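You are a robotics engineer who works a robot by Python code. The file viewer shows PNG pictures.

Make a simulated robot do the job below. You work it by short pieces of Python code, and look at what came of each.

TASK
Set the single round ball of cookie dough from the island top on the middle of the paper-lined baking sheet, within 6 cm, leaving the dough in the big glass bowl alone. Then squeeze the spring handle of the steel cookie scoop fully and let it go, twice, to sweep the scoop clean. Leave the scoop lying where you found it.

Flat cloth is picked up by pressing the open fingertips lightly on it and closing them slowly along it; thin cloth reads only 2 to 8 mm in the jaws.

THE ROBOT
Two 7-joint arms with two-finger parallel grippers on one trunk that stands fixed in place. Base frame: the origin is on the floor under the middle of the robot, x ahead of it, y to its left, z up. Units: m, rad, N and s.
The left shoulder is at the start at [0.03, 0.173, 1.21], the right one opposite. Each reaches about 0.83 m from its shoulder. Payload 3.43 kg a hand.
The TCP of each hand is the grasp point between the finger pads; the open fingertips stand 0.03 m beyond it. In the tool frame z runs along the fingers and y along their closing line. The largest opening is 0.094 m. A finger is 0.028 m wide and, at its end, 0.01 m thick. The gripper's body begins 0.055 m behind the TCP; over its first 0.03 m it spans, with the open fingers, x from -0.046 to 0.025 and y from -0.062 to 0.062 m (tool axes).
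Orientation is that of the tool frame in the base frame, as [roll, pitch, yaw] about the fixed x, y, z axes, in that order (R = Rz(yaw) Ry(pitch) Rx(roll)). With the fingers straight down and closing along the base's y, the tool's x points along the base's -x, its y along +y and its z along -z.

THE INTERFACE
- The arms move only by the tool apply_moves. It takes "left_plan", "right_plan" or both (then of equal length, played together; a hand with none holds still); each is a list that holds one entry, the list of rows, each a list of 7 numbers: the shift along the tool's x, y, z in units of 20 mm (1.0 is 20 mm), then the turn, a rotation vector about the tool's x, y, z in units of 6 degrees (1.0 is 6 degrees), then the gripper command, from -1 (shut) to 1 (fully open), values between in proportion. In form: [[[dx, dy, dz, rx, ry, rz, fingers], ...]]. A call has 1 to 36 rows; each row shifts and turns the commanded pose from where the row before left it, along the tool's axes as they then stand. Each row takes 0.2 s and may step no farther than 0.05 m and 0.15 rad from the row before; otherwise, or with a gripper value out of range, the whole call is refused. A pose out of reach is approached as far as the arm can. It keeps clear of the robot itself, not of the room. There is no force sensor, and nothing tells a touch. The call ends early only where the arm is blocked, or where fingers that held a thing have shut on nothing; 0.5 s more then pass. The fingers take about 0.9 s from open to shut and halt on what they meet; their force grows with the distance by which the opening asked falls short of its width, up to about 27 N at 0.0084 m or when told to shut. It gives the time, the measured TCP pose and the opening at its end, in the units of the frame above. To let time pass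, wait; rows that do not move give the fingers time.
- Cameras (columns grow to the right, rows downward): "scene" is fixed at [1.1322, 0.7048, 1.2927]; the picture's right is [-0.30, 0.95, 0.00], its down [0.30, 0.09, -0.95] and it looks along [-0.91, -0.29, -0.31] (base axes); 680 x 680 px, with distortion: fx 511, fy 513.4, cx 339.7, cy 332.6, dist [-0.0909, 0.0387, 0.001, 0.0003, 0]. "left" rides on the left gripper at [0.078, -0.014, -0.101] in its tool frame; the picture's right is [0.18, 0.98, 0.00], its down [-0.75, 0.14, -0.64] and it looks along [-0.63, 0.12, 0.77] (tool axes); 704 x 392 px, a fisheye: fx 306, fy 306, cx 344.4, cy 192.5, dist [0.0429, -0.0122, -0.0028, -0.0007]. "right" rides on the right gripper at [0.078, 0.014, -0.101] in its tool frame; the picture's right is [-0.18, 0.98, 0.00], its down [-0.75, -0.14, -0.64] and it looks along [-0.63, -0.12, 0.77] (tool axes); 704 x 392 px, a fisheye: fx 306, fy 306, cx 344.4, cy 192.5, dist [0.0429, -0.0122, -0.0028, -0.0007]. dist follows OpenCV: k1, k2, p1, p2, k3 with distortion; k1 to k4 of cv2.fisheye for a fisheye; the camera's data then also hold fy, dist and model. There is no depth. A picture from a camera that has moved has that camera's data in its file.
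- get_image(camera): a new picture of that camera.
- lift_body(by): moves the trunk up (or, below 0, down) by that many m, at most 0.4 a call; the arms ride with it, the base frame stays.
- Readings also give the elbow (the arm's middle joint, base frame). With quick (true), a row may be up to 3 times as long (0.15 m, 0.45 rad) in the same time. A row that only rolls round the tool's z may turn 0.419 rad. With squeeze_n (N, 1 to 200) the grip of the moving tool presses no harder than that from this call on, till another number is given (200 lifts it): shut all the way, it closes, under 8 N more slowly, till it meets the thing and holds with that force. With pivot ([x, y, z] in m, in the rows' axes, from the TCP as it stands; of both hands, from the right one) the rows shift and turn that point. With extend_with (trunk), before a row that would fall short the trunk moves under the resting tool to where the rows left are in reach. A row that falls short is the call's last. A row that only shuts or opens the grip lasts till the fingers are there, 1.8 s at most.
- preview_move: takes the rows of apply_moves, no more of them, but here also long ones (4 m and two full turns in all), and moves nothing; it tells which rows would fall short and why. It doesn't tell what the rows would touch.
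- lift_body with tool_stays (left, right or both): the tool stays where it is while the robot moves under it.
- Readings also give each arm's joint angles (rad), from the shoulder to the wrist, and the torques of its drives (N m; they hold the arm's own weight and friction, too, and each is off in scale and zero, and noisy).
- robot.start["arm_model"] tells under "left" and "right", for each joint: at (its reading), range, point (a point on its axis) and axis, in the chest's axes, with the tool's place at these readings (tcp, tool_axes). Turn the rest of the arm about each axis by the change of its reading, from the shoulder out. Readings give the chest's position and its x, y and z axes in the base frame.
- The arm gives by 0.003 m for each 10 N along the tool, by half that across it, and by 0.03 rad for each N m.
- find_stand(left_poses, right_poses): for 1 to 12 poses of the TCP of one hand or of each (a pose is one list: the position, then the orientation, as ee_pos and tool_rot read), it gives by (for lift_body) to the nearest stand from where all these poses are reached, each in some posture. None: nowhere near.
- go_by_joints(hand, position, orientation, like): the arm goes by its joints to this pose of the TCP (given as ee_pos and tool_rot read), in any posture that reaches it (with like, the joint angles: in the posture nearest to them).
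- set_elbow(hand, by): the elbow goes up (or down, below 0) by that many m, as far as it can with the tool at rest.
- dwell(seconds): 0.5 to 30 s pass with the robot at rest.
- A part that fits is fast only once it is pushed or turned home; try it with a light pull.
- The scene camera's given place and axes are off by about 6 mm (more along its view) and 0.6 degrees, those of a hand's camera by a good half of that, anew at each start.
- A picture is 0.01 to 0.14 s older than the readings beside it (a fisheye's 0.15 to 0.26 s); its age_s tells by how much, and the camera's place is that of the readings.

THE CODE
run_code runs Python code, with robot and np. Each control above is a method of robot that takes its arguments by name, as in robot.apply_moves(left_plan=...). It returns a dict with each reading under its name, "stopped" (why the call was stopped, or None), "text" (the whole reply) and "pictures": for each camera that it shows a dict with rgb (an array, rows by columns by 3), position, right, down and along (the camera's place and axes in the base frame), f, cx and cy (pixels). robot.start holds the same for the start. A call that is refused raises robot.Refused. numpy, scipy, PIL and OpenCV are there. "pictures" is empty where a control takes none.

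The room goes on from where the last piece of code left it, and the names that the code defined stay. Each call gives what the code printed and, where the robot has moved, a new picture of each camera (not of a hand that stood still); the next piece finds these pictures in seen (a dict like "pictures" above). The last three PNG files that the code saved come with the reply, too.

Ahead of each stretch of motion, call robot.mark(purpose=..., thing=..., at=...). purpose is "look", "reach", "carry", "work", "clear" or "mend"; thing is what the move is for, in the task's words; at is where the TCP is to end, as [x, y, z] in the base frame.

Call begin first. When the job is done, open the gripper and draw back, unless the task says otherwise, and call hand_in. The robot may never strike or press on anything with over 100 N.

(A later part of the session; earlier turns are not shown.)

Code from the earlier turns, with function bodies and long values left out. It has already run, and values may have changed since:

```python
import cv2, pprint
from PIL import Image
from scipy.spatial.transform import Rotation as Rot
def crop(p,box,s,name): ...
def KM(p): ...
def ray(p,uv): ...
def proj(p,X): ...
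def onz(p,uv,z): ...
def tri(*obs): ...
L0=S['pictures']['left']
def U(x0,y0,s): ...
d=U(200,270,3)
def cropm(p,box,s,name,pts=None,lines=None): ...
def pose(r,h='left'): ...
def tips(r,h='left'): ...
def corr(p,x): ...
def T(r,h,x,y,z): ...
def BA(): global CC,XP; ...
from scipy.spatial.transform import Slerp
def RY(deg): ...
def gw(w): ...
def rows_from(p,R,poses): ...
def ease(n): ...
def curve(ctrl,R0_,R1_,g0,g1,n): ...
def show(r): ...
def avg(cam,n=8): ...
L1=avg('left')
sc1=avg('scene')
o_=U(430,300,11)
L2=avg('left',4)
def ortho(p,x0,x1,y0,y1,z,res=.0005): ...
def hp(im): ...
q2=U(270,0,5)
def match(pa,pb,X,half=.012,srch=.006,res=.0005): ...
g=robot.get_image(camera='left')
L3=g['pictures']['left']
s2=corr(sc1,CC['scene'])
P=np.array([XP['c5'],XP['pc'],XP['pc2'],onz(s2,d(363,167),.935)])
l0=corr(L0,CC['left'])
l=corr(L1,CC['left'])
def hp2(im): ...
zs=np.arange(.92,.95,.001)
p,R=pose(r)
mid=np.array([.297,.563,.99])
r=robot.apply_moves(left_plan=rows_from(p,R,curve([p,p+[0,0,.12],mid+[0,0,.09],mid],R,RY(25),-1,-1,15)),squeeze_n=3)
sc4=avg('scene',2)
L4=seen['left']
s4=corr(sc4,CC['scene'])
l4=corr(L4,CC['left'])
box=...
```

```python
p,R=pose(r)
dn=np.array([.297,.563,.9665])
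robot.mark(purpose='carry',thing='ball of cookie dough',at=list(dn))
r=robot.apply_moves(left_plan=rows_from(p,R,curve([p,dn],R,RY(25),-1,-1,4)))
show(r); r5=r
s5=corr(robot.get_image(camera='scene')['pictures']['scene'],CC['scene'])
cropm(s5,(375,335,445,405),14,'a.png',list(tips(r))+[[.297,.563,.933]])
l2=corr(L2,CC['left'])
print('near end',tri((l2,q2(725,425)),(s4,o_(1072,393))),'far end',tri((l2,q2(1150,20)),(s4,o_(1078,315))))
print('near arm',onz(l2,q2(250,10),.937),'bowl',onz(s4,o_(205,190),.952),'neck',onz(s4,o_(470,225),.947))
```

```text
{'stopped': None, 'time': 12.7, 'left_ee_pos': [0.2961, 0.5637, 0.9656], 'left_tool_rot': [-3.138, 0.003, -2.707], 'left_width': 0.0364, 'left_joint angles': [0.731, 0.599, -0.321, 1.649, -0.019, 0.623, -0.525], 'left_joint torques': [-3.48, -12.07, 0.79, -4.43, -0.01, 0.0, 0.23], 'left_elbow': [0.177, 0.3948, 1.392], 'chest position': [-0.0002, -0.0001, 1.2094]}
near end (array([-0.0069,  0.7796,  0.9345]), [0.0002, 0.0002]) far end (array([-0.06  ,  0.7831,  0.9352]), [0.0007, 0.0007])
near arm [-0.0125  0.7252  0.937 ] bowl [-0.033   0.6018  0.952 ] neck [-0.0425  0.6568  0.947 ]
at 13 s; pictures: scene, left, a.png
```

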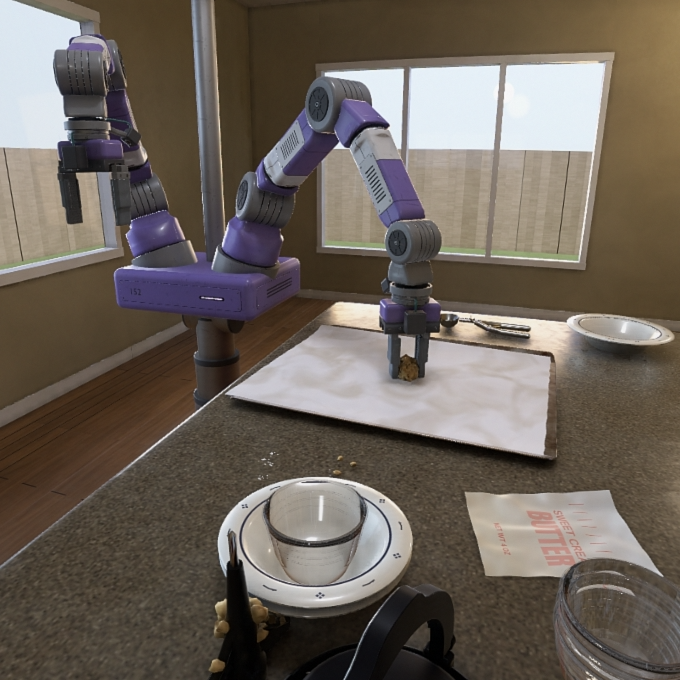

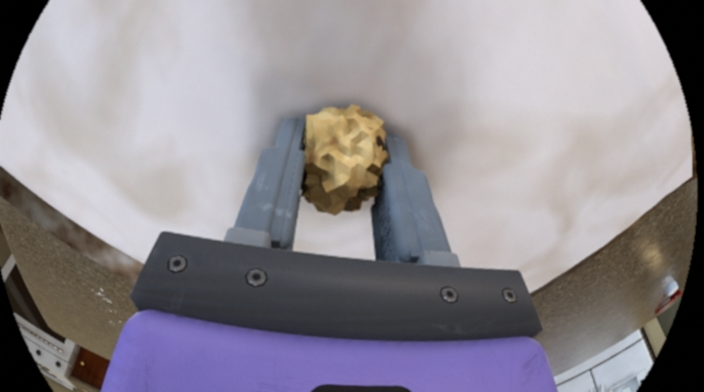

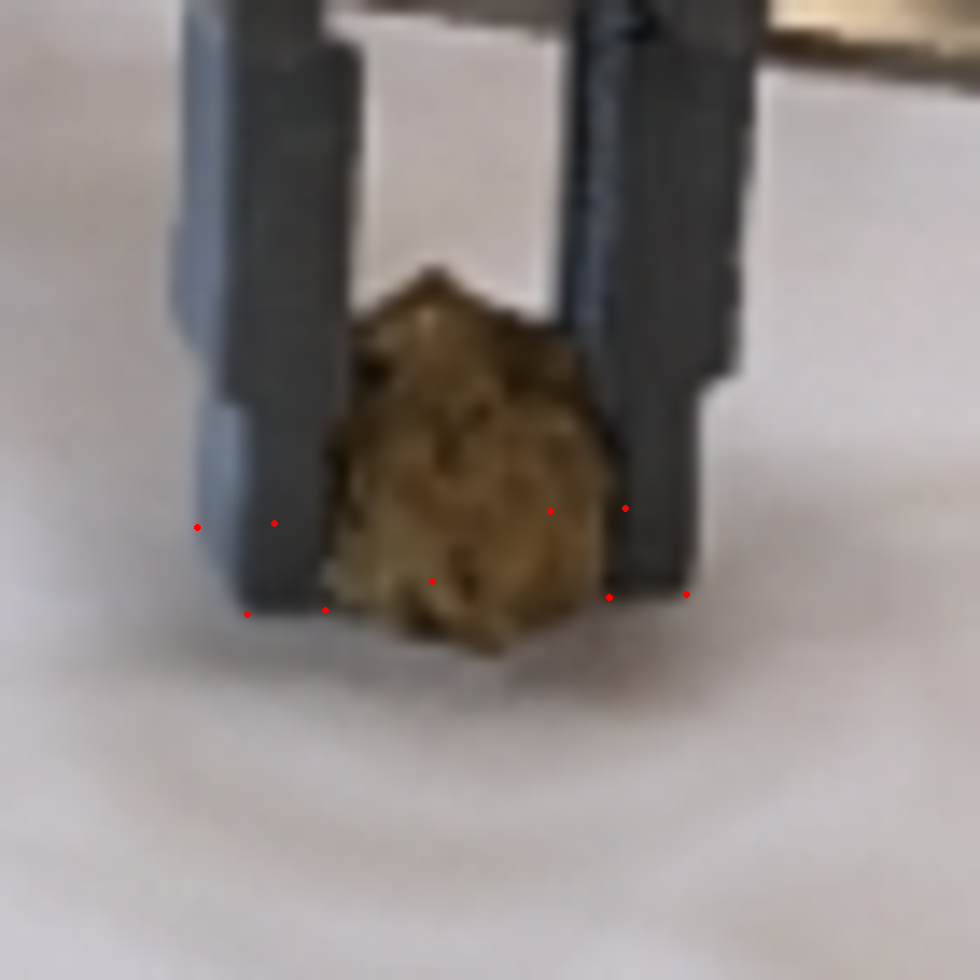

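```python
robot.mark(purpose='clear',thing='ball of cookie dough',at=list(dn))
GO=gw(.084)
r=robot.apply_moves(left_plan=[[[0,0,0,0,0,0,GO]]])
show(r); r6=r
```

```text
{'stopped': None, 'time': 13.6, 'left_ee_pos': [0.2964, 0.5641, 0.9651], 'left_tool_rot': [3.141, -0.005, -2.706], 'left_width': 0.0844, 'left_joint angles': [0.728, 0.604, -0.325, 1.641, -0.023, 0.632, -0.52], 'left_joint torques': [-3.36, -12.52, 1.0, -4.18, 0.01, 0.05, 0.22], 'left_elbow': [0.1821, 0.3953, 1.3921], 'chest position': [-0.0002, -0.0001, 1.2094]}
at 14 s; pictures: scene, left
```

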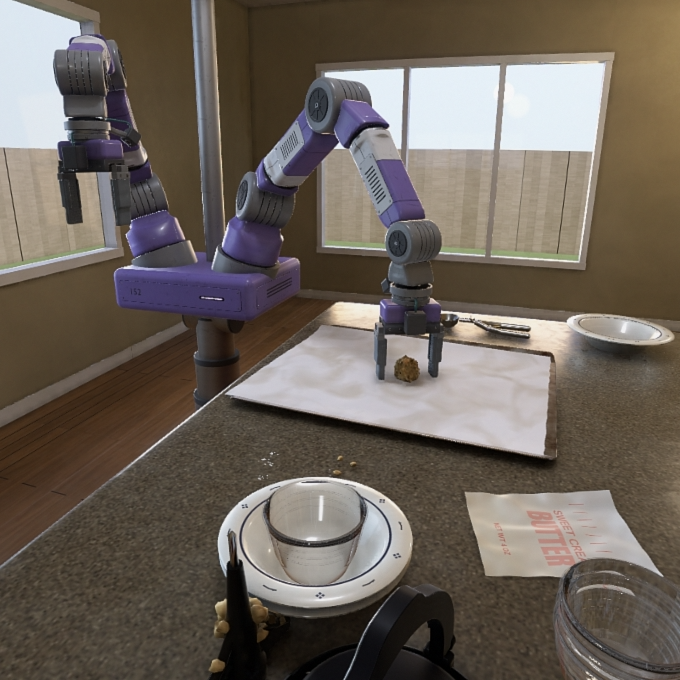

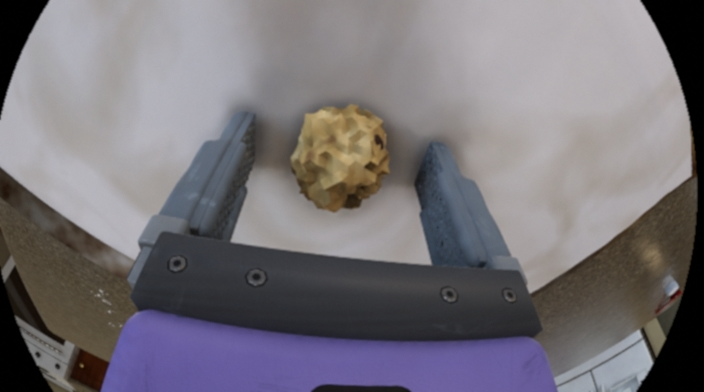

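```python
p,R=pose(r)
hv=np.array([-.025,.705,1.045])
path=curve([p,p+[0,0,.13],p+[0,0,.14],[.05,.63,1.08],hv],R,R,GO,GO,16)
sl=Slerp([0,1],Rot.from_matrix([R,RY(86)]));u=np.r_[0,0,0,ease(13)]
path=[(q,sl(min(t,1)).as_matrix(),g_) for (q,_,g_),t in zip(path,u)]
print(np.array([q for q,_,_ in path])[:6])
rows=rows_from(p,R,path);A=np.array(rows[0]);print(np.linalg.norm(A[:,:3],axis=1).max()*.02,np.linalg.norm(A[:,3:6],axis=1).max()*np.radians(6))
robot.mark(purpose='reach',thing='spring handle of the steel cookie scoop',at=[-.035,.758,.96])
r=robot.apply_moves(left_plan=rows,squeeze_n=200)
show(r); r7=r
```

```text
[[0.2964 0.5641 0.9745]
 [0.2962 0.5641 0.9925]
 [0.295  0.5645 1.0165]
 [0.289  0.5662 1.0445]
 [0.2697 0.5719 1.0692]
 [0.2384 0.5816 1.081 ]]
0.03769687962659479 0.11138287322777853
{'stopped': None, 'time': 17.3, 'left_ee_pos': [-0.0263, 0.7039, 1.0457], 'left_tool_rot': [-3.14, -0.002, -1.639], 'left_width': 0.0844, 'left_joint angles': [1.333, 0.574, -0.565, 1.309, 0.433, 1.016, -0.442], 'left_joint torques': [0.05, -13.57, -1.3, -5.31, 0.0, 0.17, 0.29], 'left_elbow': [0.059, 0.4479, 1.3789], 'chest position': [-0.0002, -0.0001, 1.2094]}
at 17 s; pictures: scene, left
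```

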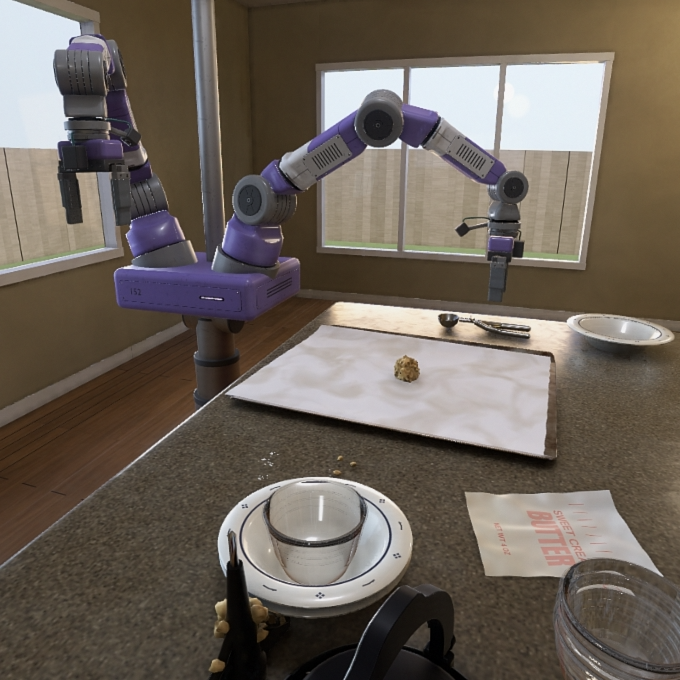

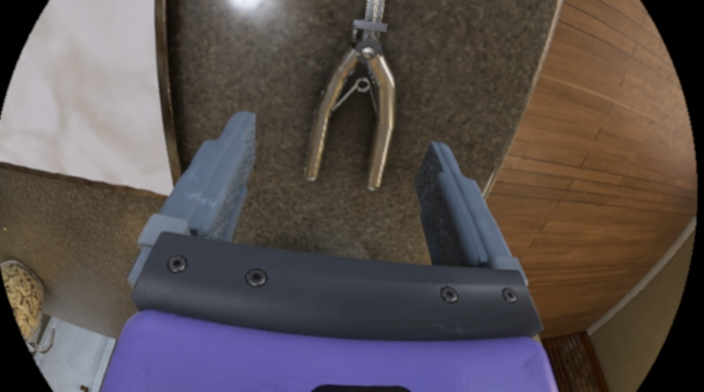

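```python
L7=avg('left',5);sc7=avg('scene',4);l7=corr(L7,CC['left']);s7=corr(sc7,CC['scene'])
crop(L7,(280,0,430,210),6,'a.png')
Image.fromarray(np.hstack([ortho(l7,-.1,.04,.62,.82,.937,.00025),ortho(l2,-.1,.04,.62,.82,.937,.00025)])).save('b.png')
for i,X in enumerate([(-.02,.825),(.0,.845),(-.04,.82),(-.033,.765),(.02,.70),(.06,.70)]):
    for A in (l,l2):
        v,ua,ub,dd=match(A,l7,np.array([*X,.926]));print(X,round(v,2),dd,tri((A,ua),(l7,ub)))
crop(sc7,(430,280,560,350),11,'c.png')
```

```text
(-0.02, 0.825) 0.96 [-0.0014  0.0033  0.    ] (array([-0.0205,  0.8225,  0.932 ]), [0.0009, 0.0009])
(-0.02, 0.825) 0.91 [-0.0012  0.0043  0.    ] (array([-0.0209,  0.8113,  0.9456]), [0.0002, 0.0002])
(0.0, 0.845) 0.87 [-0.0013  0.0041  0.    ] (array([-0.001 ,  0.8412,  0.9336]), [0.0009, 0.0009])
(0.0, 0.845) 0.89 [-0.0008  0.0048  0.    ] (array([-0.0031,  0.8283,  0.9465]), [0.0007, 0.0007])
(-0.04, 0.82) 0.92 [-0.0017  0.0031  0.    ] (array([-0.0402,  0.818 ,  0.9314]), [0.001, 0.001])
(-0.04, 0.82) 0.93 [-0.0014  0.0043  0.    ] (array([-0.0389,  0.8087,  0.9432]), [0.0008, 0.0008])
(-0.033, 0.765) 0.13 [ 0.001  -0.0001  0.    ] (array([-0.0325,  0.7649,  0.9262]), [0.0005, 0.0005])
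(-0.033, 0.765) 0.33 [-0.0004  0.0038  0.    ] (array([-0.0326,  0.7623,  0.936 ]), [0.0002, 0.0002])
(0.02, 0.7) 0.34 [0.0037 0.0007 0.    ] (array([0.0214, 0.6999, 0.9291]), [0.0017, 0.0017])
(0.02, 0.7) 0.39 [-0.0003  0.0027  0.    ] (array([0.0187, 0.701 , 0.9308]), [0.0002, 0.0002])
(0.06, 0.7) 0.31 [0.0011 0.0033 0.    ] (array([0.0582, 0.7007, 0.9334]), [0.0002, 0.0002])
(0.06, 0.7) 0.86 [0.0001 0.0031 0.    ] (array([0.0578, 0.7011, 0.9307]), [0.0006, 0.0006])
at 17 s; pictures: a.png, b.png, c.png
```

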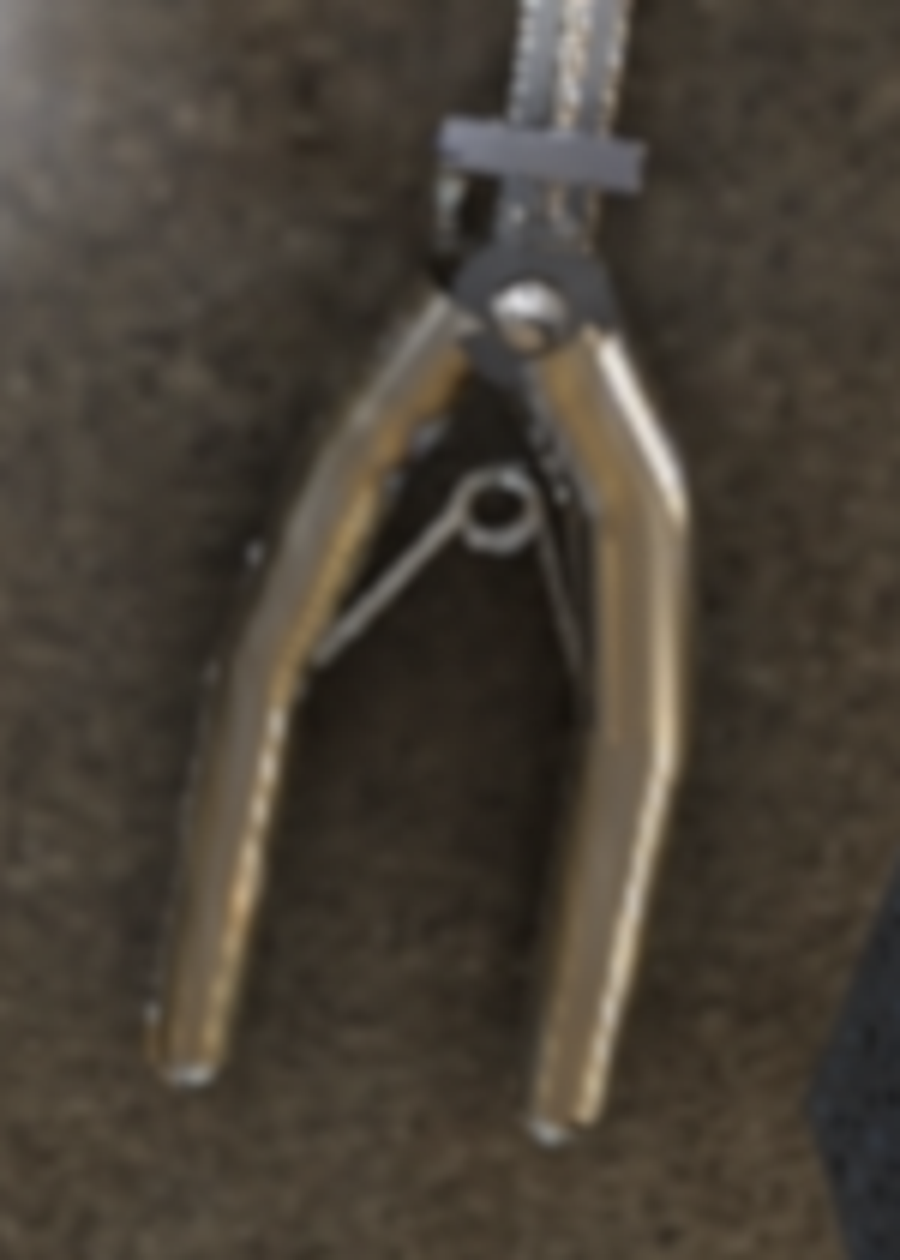

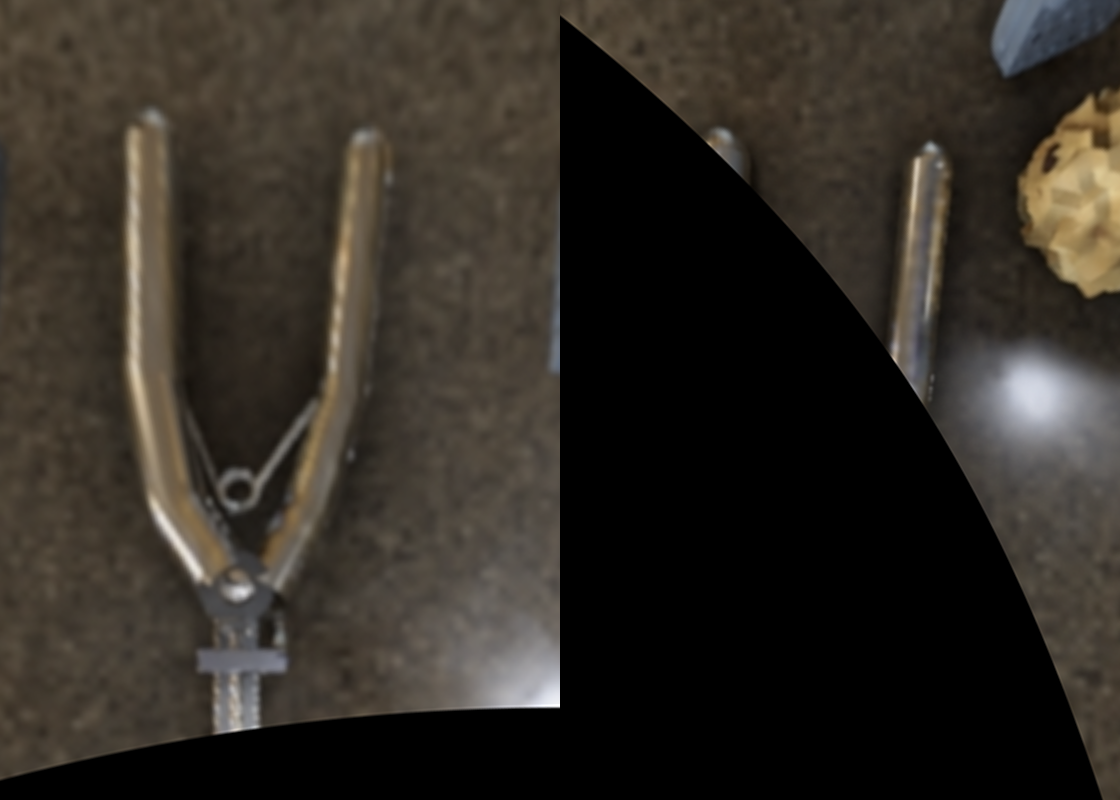

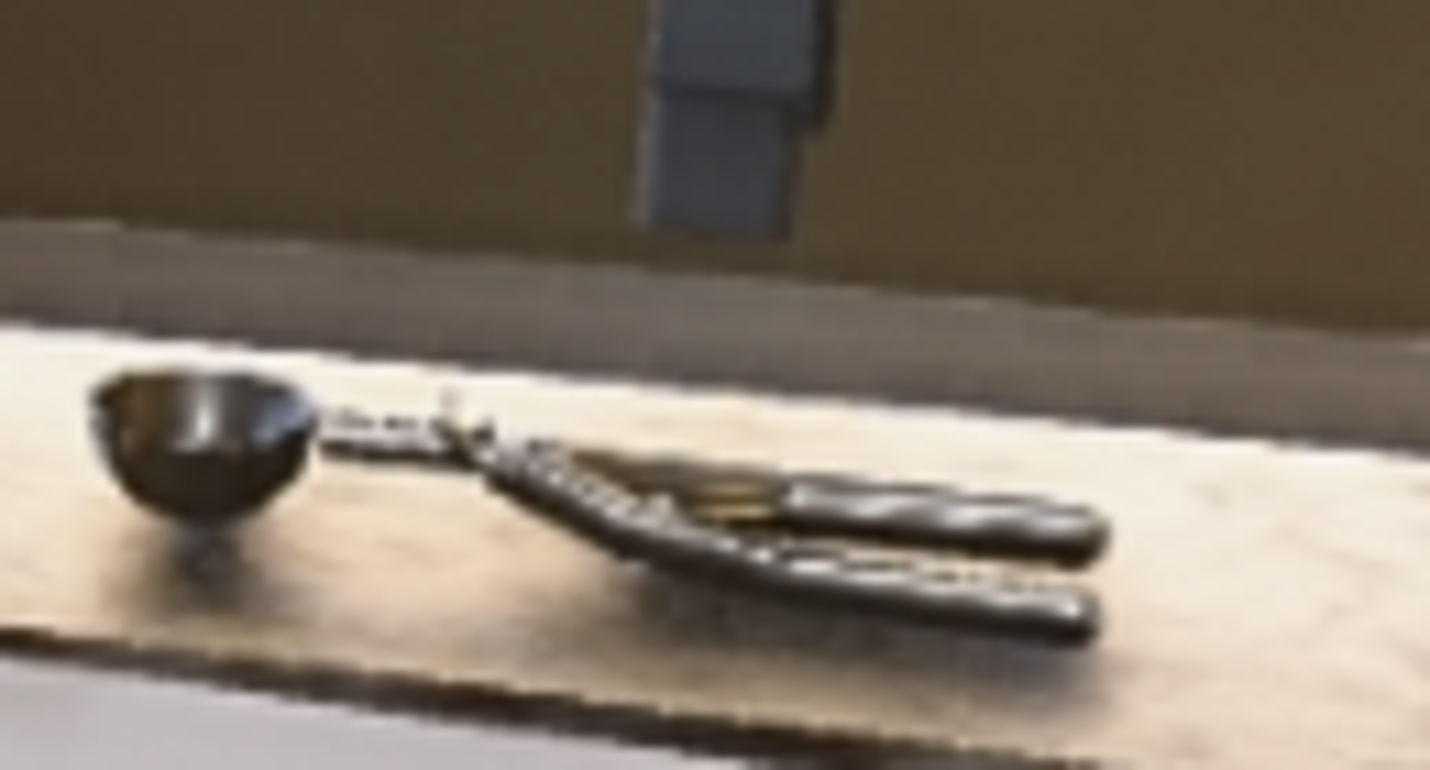

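```python
p,R=pose(r)
gs=np.array([-.036,.766,.962])
robot.mark(purpose='reach',thing='spring handle of the steel cookie scoop',at=list(gs))
r=robot.apply_moves(left_plan=rows_from(p,R,curve([p,[-.036,.762,1.035],gs+[0,0,.045],gs],R,RY(86.5),GO,GO,8)))
show(r); r8=r
L8=avg('left',3);sc8=avg('scene',3);l8=corr(L8,CC['left']);s8=corr(sc8,CC['scene'])
crop(L8,(220,0,480,230),4,'a.png');crop(sc8,(430,280,560,350),11,'c.png')
```

```text
{'stopped': None, 'time': 19.2, 'left_ee_pos': [-0.0362, 0.7655, 0.9623], 'left_tool_rot': [3.141, 0.004, -1.631], 'left_width': 0.0844, 'left_joint angles': [1.491, 0.941, -0.503, 0.822, 0.51, 1.115, -0.374], 'left_joint torques': [-0.16, -16.23, -0.61, -5.24, 0.01, -0.01, 0.17], 'left_elbow': [0.0323, 0.4927, 1.2659], 'chest position': [-0.0003, 0.0, 1.2094]}
at 19 s; pictures: scene, left, a.png, c.png
```

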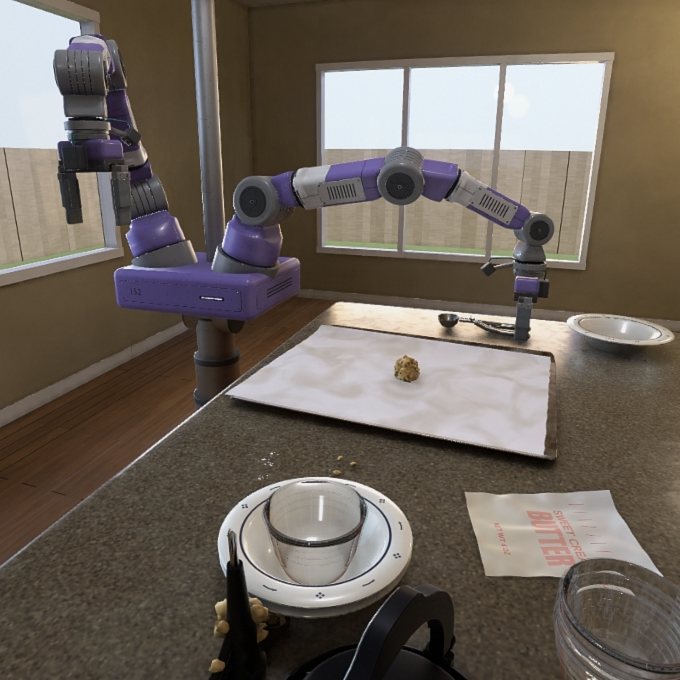

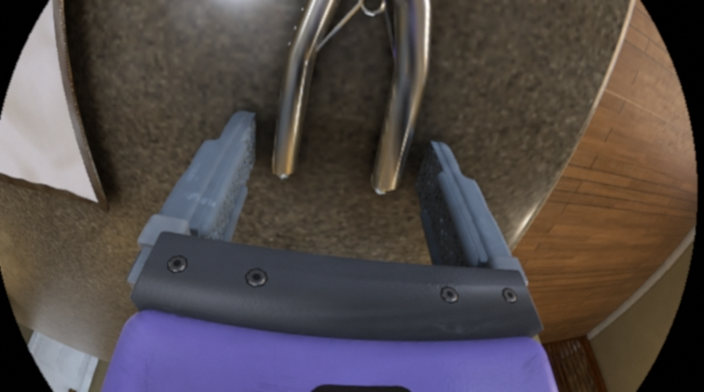

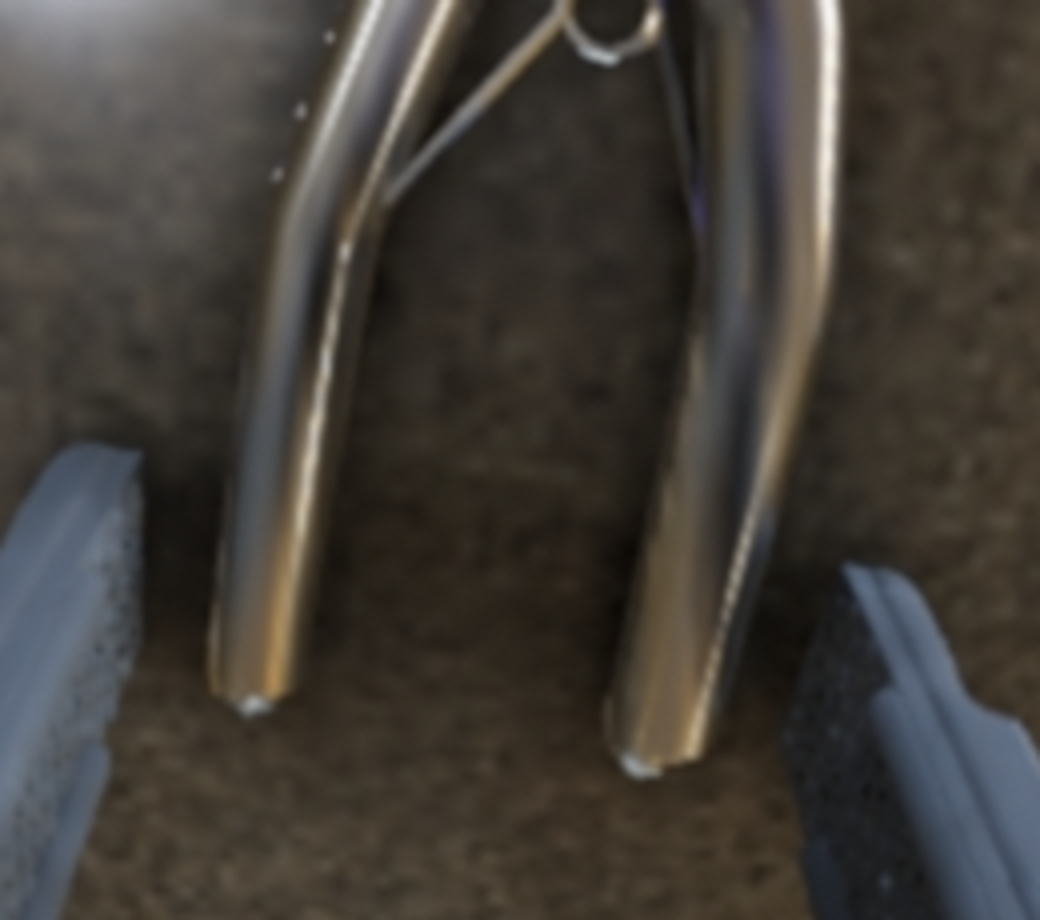

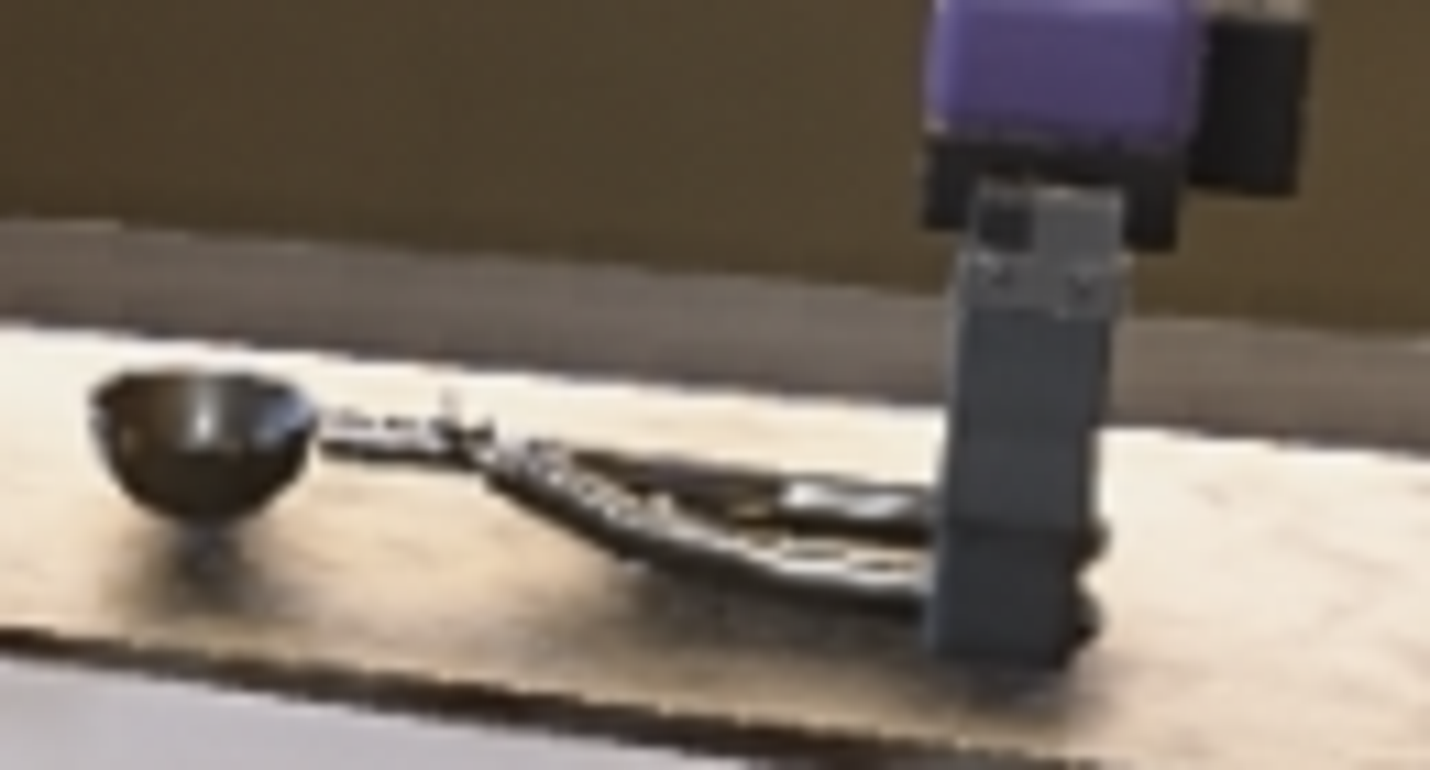

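```python
a8=U(220,0,4);c8=U(430,280,11)
print('near end',tri((l8,a8(256,668)),(s7,c8(1072,613))),'far end',tri((l8,a8(660,725)),(s7,c8(1078,535))))
cropm(s8,(490,300,550,350),16,'a.png',tips(r))
for i,X in enumerate([(-.02,.825),(-.04,.82),(-.033,.765),(.04,.74),(.06,.73),(-.1,.73)]):
    for A in (l,l7):
        v,ua,ub,dd=match(A,l8,np.array([*X,.928]))
        if v>.6: print(X,round(v,2),dd,tri((A,ua),(l8,ub)))
```

```text
near end (array([-0.01  ,  0.7793,  0.9333]), [0.0004, 0.0004]) far end (array([-0.0636,  0.7823,  0.9335]), [0.0005, 0.0005])
(-0.02, 0.825) 0.98 [-0.0028 -0.0023  0.    ] (array([-0.0215,  0.8276,  0.9228]), [0.0011, 0.0011])
(-0.02, 0.825) 0.97 [-0.0013 -0.0047  0.    ] (array([-0.0195,  0.8566,  0.8927]), [0.0008, 0.0008])
(-0.04, 0.82) 0.96 [-0.0027 -0.0023  0.    ] (array([-0.042 ,  0.8224,  0.9229]), [0.0012, 0.0012])
(-0.04, 0.82) 0.96 [-0.0008 -0.0044  0.    ] (array([-0.0453,  0.8703,  0.8716]), [0.0001, 0.0001])
(-0.033, 0.765) 0.88 [-0.0013 -0.0033  0.    ] (array([-0.0322,  0.7453,  0.9579]), [0.0012, 0.0012])
(-0.1, 0.73) 0.77 [-0.0002 -0.0023  0.    ] (array([-0.0966,  0.7257,  0.9359]), [0.0006, 0.0006])
at 19 s; pictures: a.png
```

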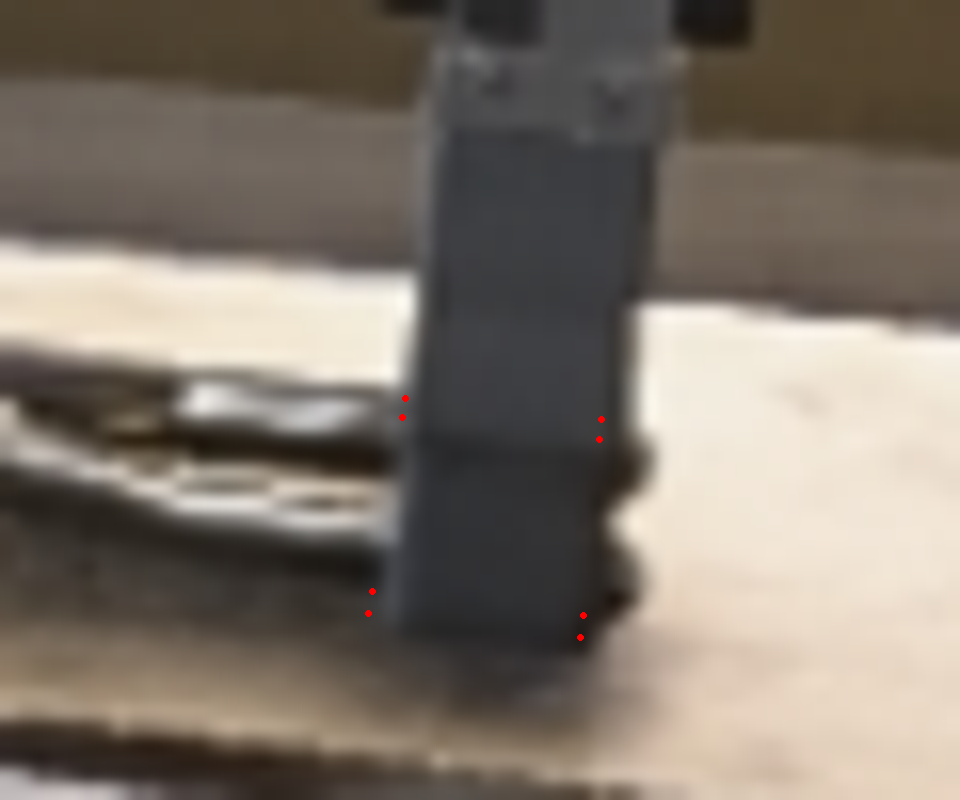

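```python
p,R=pose(r)
gs=np.array([-.037,.7655,.960])
robot.mark(purpose='work',thing='spring handle of the steel cookie scoop',at=list(gs))
r=robot.apply_moves(left_plan=rows_from(p,R,[(gs,R,gw(.07)),(gs,R,-1)]))
show(r); r9=r
L9=avg('left',2);sc9=avg('scene',2)
crop(L9,(220,0,480,230),4,'a.png');crop(sc9,(430,280,560,350),11,'c.png')
```

```text
{'stopped': None, 'time': 20.6, 'left_ee_pos': [-0.0349, 0.7664, 0.9609], 'left_tool_rot': [3.141, 0.006, -1.633], 'left_width': 0.0385, 'left_joint angles': [1.492, 0.944, -0.501, 0.82, 0.51, 1.112, -0.374], 'left_joint torques': [-0.22, -14.54, -0.8, -4.64, -0.01, 0.14, 0.23], 'left_elbow': [0.0352, 0.4931, 1.2668], 'chest position': [-0.0002, -0.0003, 1.2094]}
at 21 s; pictures: scene, left, a.png, c.png
```

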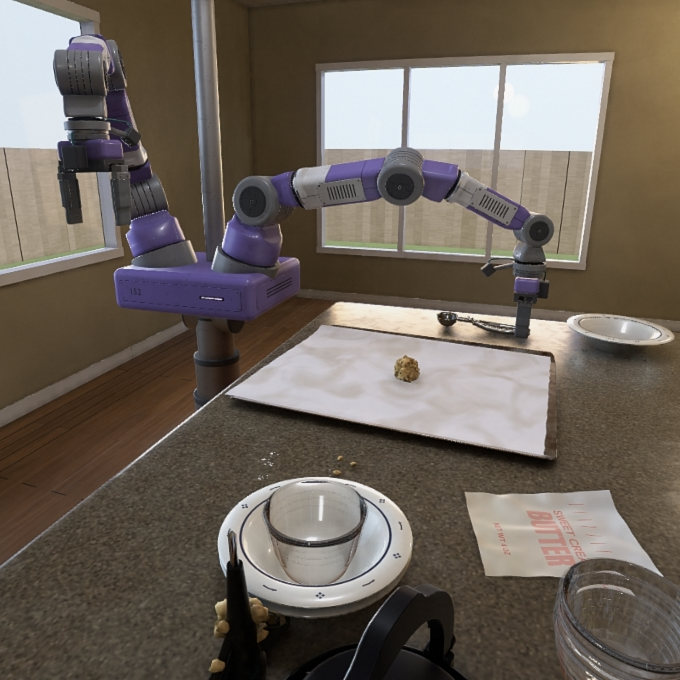

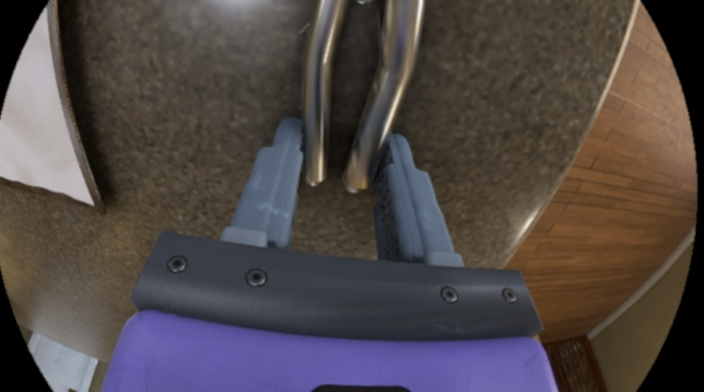

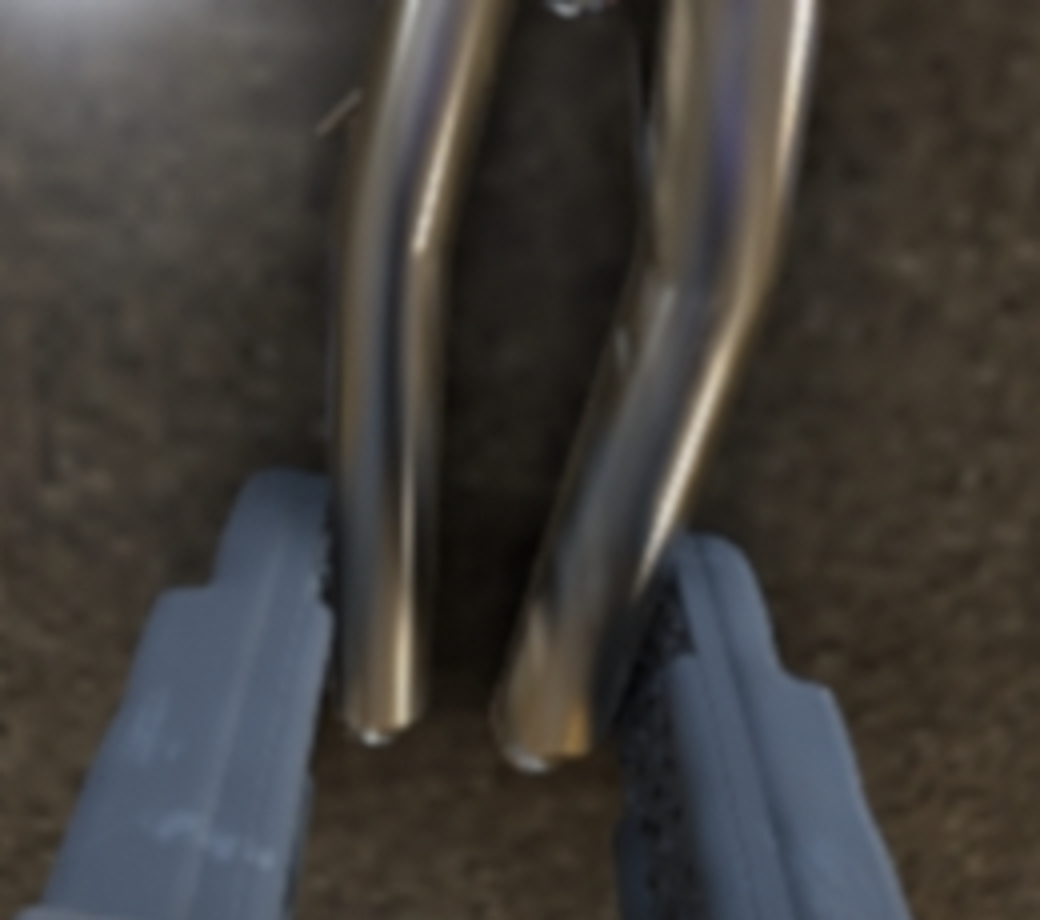

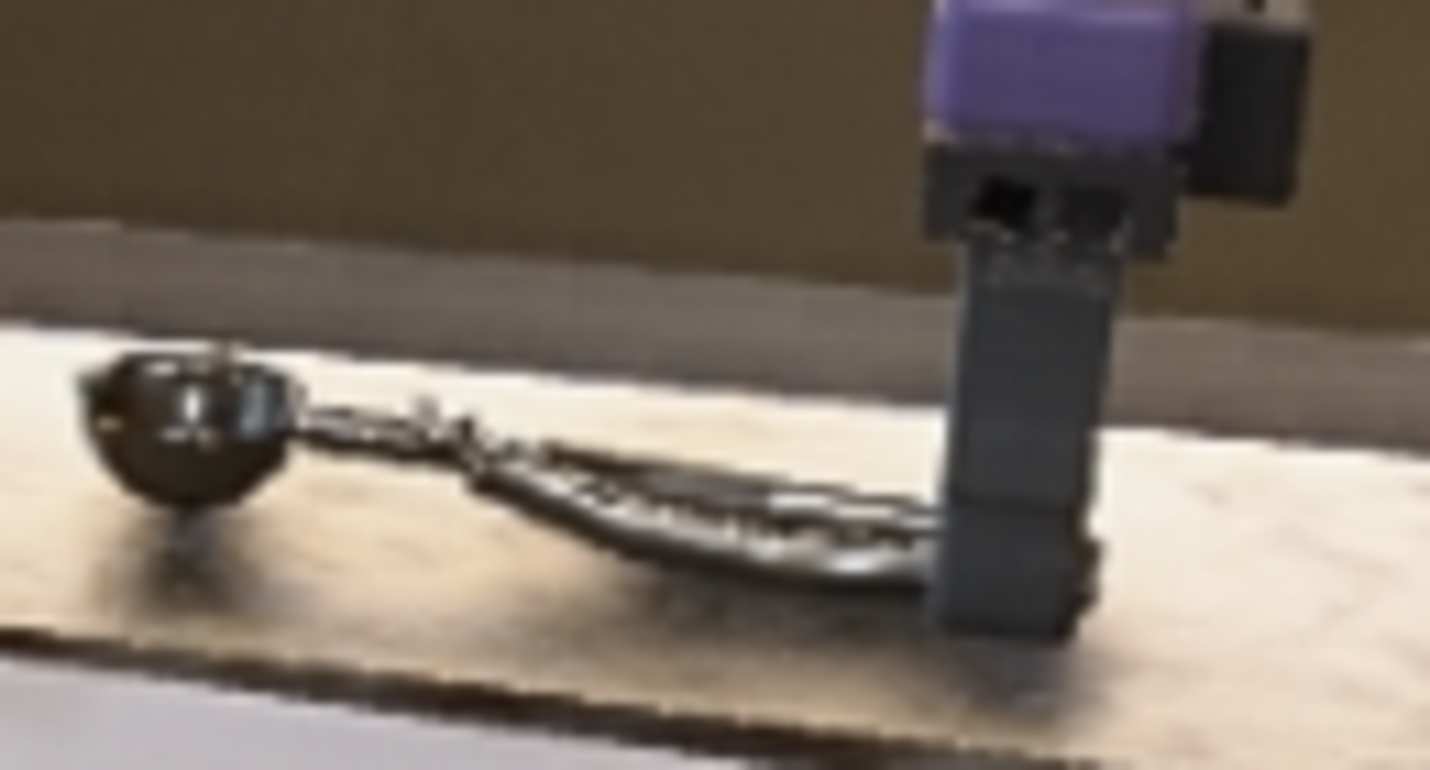

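```python
r=robot.apply_moves(left_plan=[[[0,0,0,0,0,0,-1]]],squeeze_n=18)
show(r)
L10=avg('left',2)
l9=corr(L9,CC['left']);l10=corr(L10,CC['left'])
Image.fromarray(np.hstack([ortho(x,-.085,.015,.68,.80,.936,.0002) for x in (l8,l9,l10)])).save('a.png')
```

```text
{'stopped': None, 'time': 21.2, 'left_ee_pos': [-0.0349, 0.7664, 0.9609], 'left_tool_rot': [3.139, 0.006, -1.631], 'left_width': 0.0386, 'left_joint angles': [1.491, 0.944, -0.503, 0.82, 0.51, 1.112, -0.374], 'left_joint torques': [0.24, -14.34, -0.78, -4.33, -0.02, 0.13, 0.22], 'left_elbow': [0.0369, 0.4902, 1.2669], 'chest position': [-0.0002, -0.0003, 1.2094]}
at 21 s; pictures: scene, a.png
```

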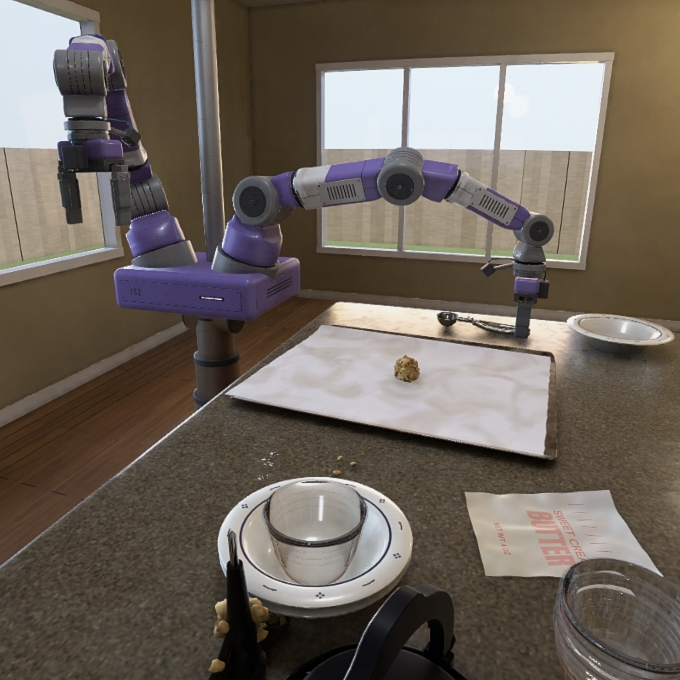

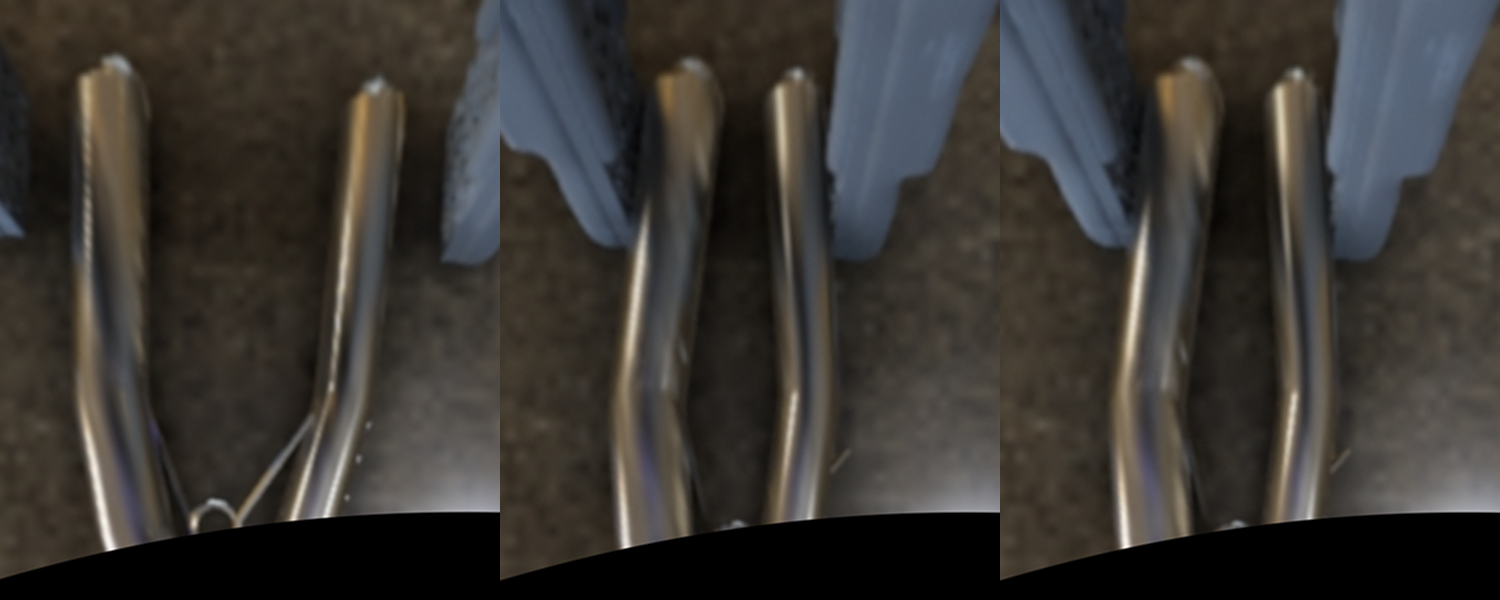

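```python
for F in (10,4):
    r=robot.apply_moves(left_plan=[[[0,0,0,0,0,0,-1]]],squeeze_n=F); print(F,r['left_width'],r['time'])
    if r['left_width']>.041: break
r=robot.apply_moves(left_plan=[[[0,0,0,0,0,0,gw(.078)]]])
show(r)
L11=avg('left',2);sc11=avg('scene',2);l11=corr(L11,CC['left'])
Image.fromarray(np.hstack([ortho(x,-.085,.015,.68,.80,.936,.0002) for x in (l8,l11)])).save('a.png');crop(sc11,(430,280,560,350),11,'c.png')
```

```text
10 0.0387 21.5
4 0.0431 22.3
{'stopped': None, 'time': 22.9, 'left_ee_pos': [-0.0351, 0.7668, 0.9607], 'left_tool_rot': [3.141, 0.006, -1.63], 'left_width': 0.078, 'left_joint angles': [1.496, 0.946, -0.499, 0.815, 0.511, 1.114, -0.375], 'left_joint torques': [-0.13, -14.61, -0.88, -4.26, 0.03, 0.08, 0.27], 'left_elbow': [0.0307, 0.4934, 1.2653], 'chest position': [0.0, -0.0004, 1.2094]}
at 23 s; pictures: scene, left, a.png, c.png
```

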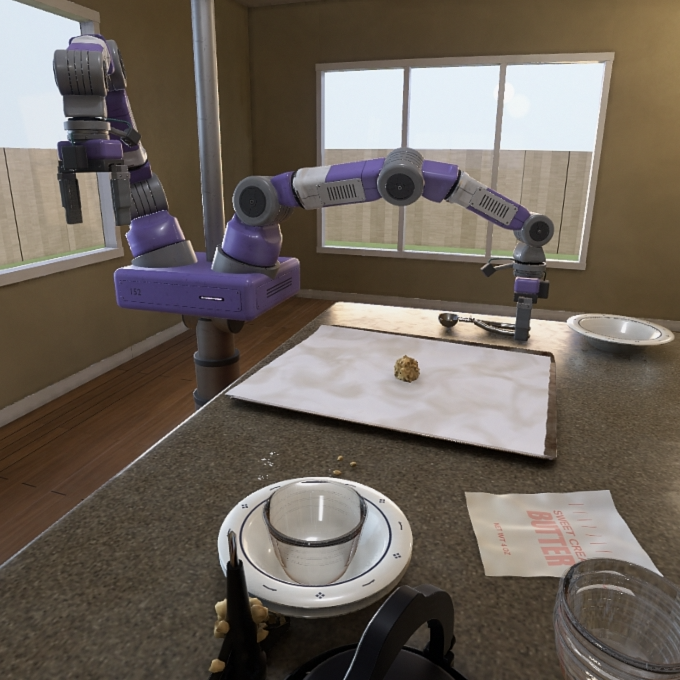

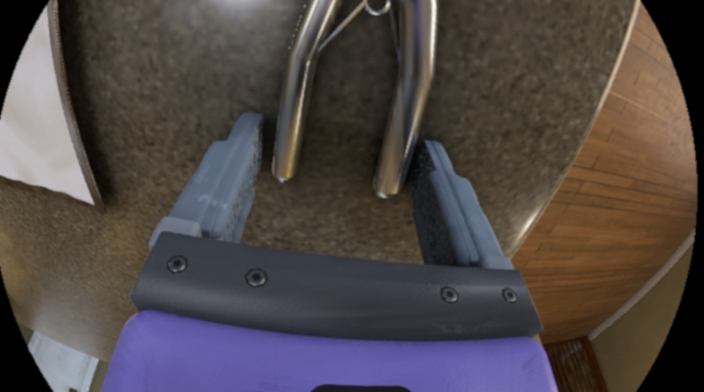

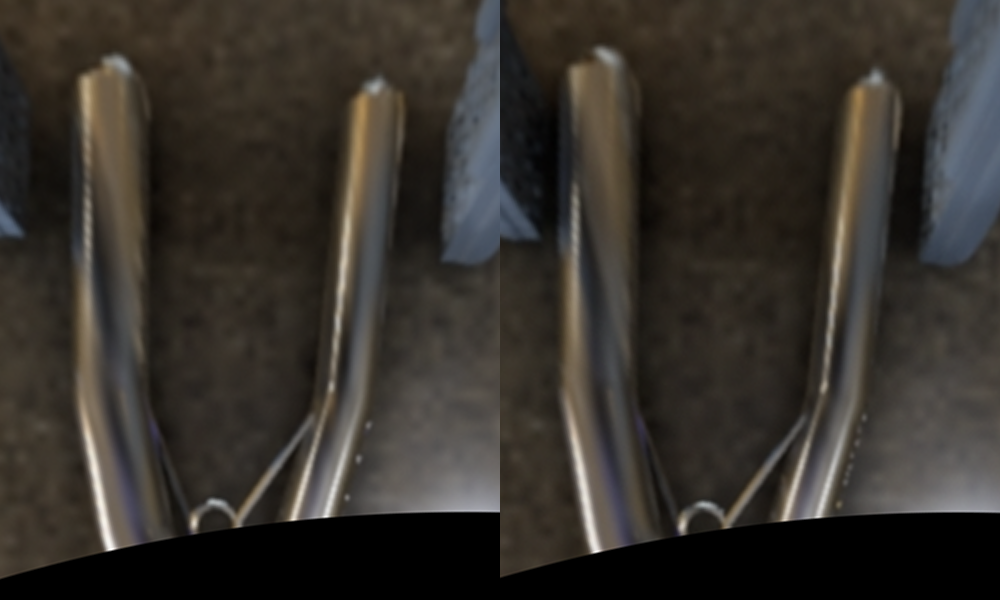

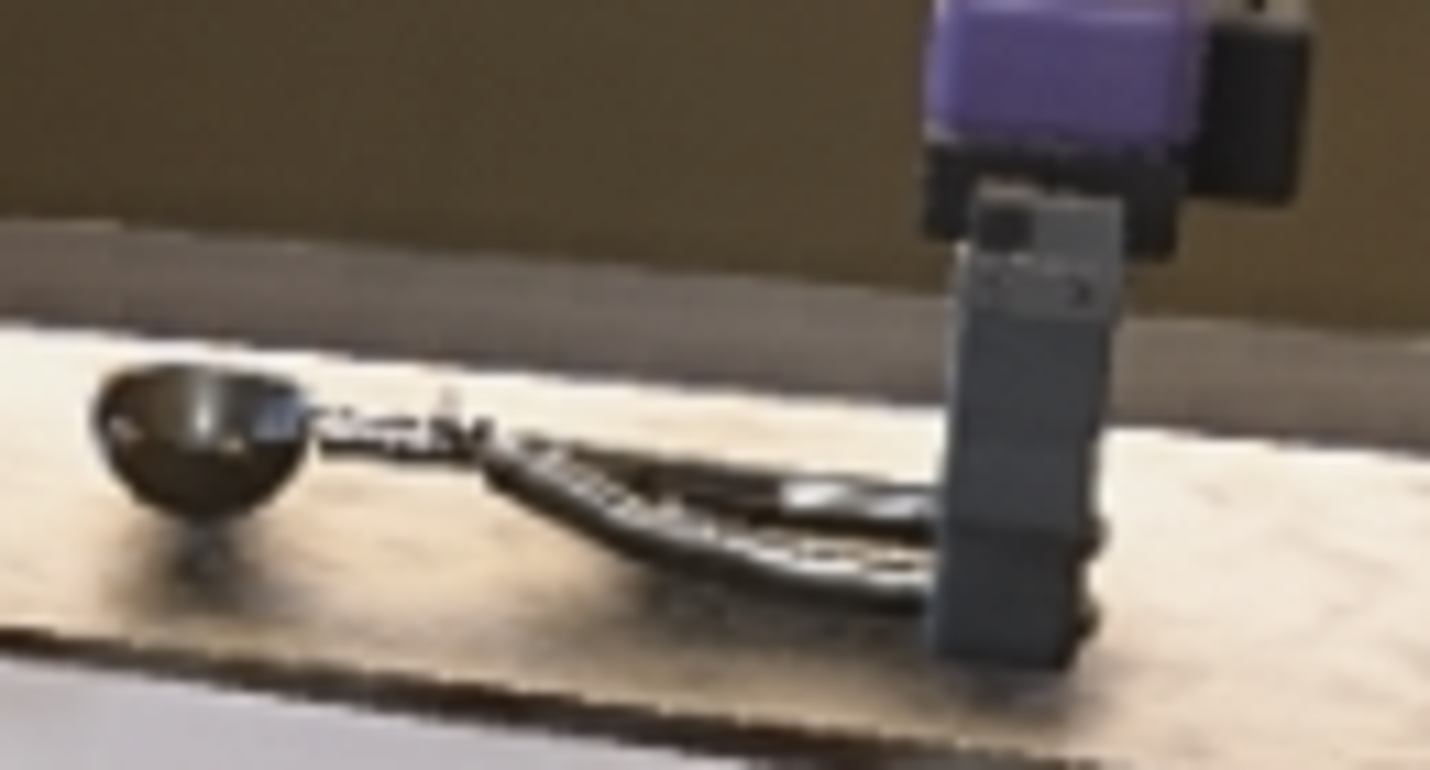

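```python
robot.mark(purpose='work',thing='spring handle of the steel cookie scoop',at=list(gs))
r=robot.apply_moves(left_plan=[[[0,0,0,0,0,0,-1]]],squeeze_n=20)
show(r)
```

```text
{'stopped': None, 'time': 25.4, 'left_ee_pos': [-0.0351, 0.7665, 0.9608], 'left_tool_rot': [3.138, 0.002, -1.633], 'left_width': 0.0386, 'left_joint angles': [1.492, 0.946, -0.503, 0.813, 0.508, 1.117, -0.372], 'left_joint torques': [0.06, -14.4, -0.88, -4.42, -0.03, 0.12, 0.2], 'left_elbow': [0.0332, 0.4935, 1.2652], 'chest position': [-0.0002, -0.0003, 1.2094]}
at 25 s; pictures: scene, left
```

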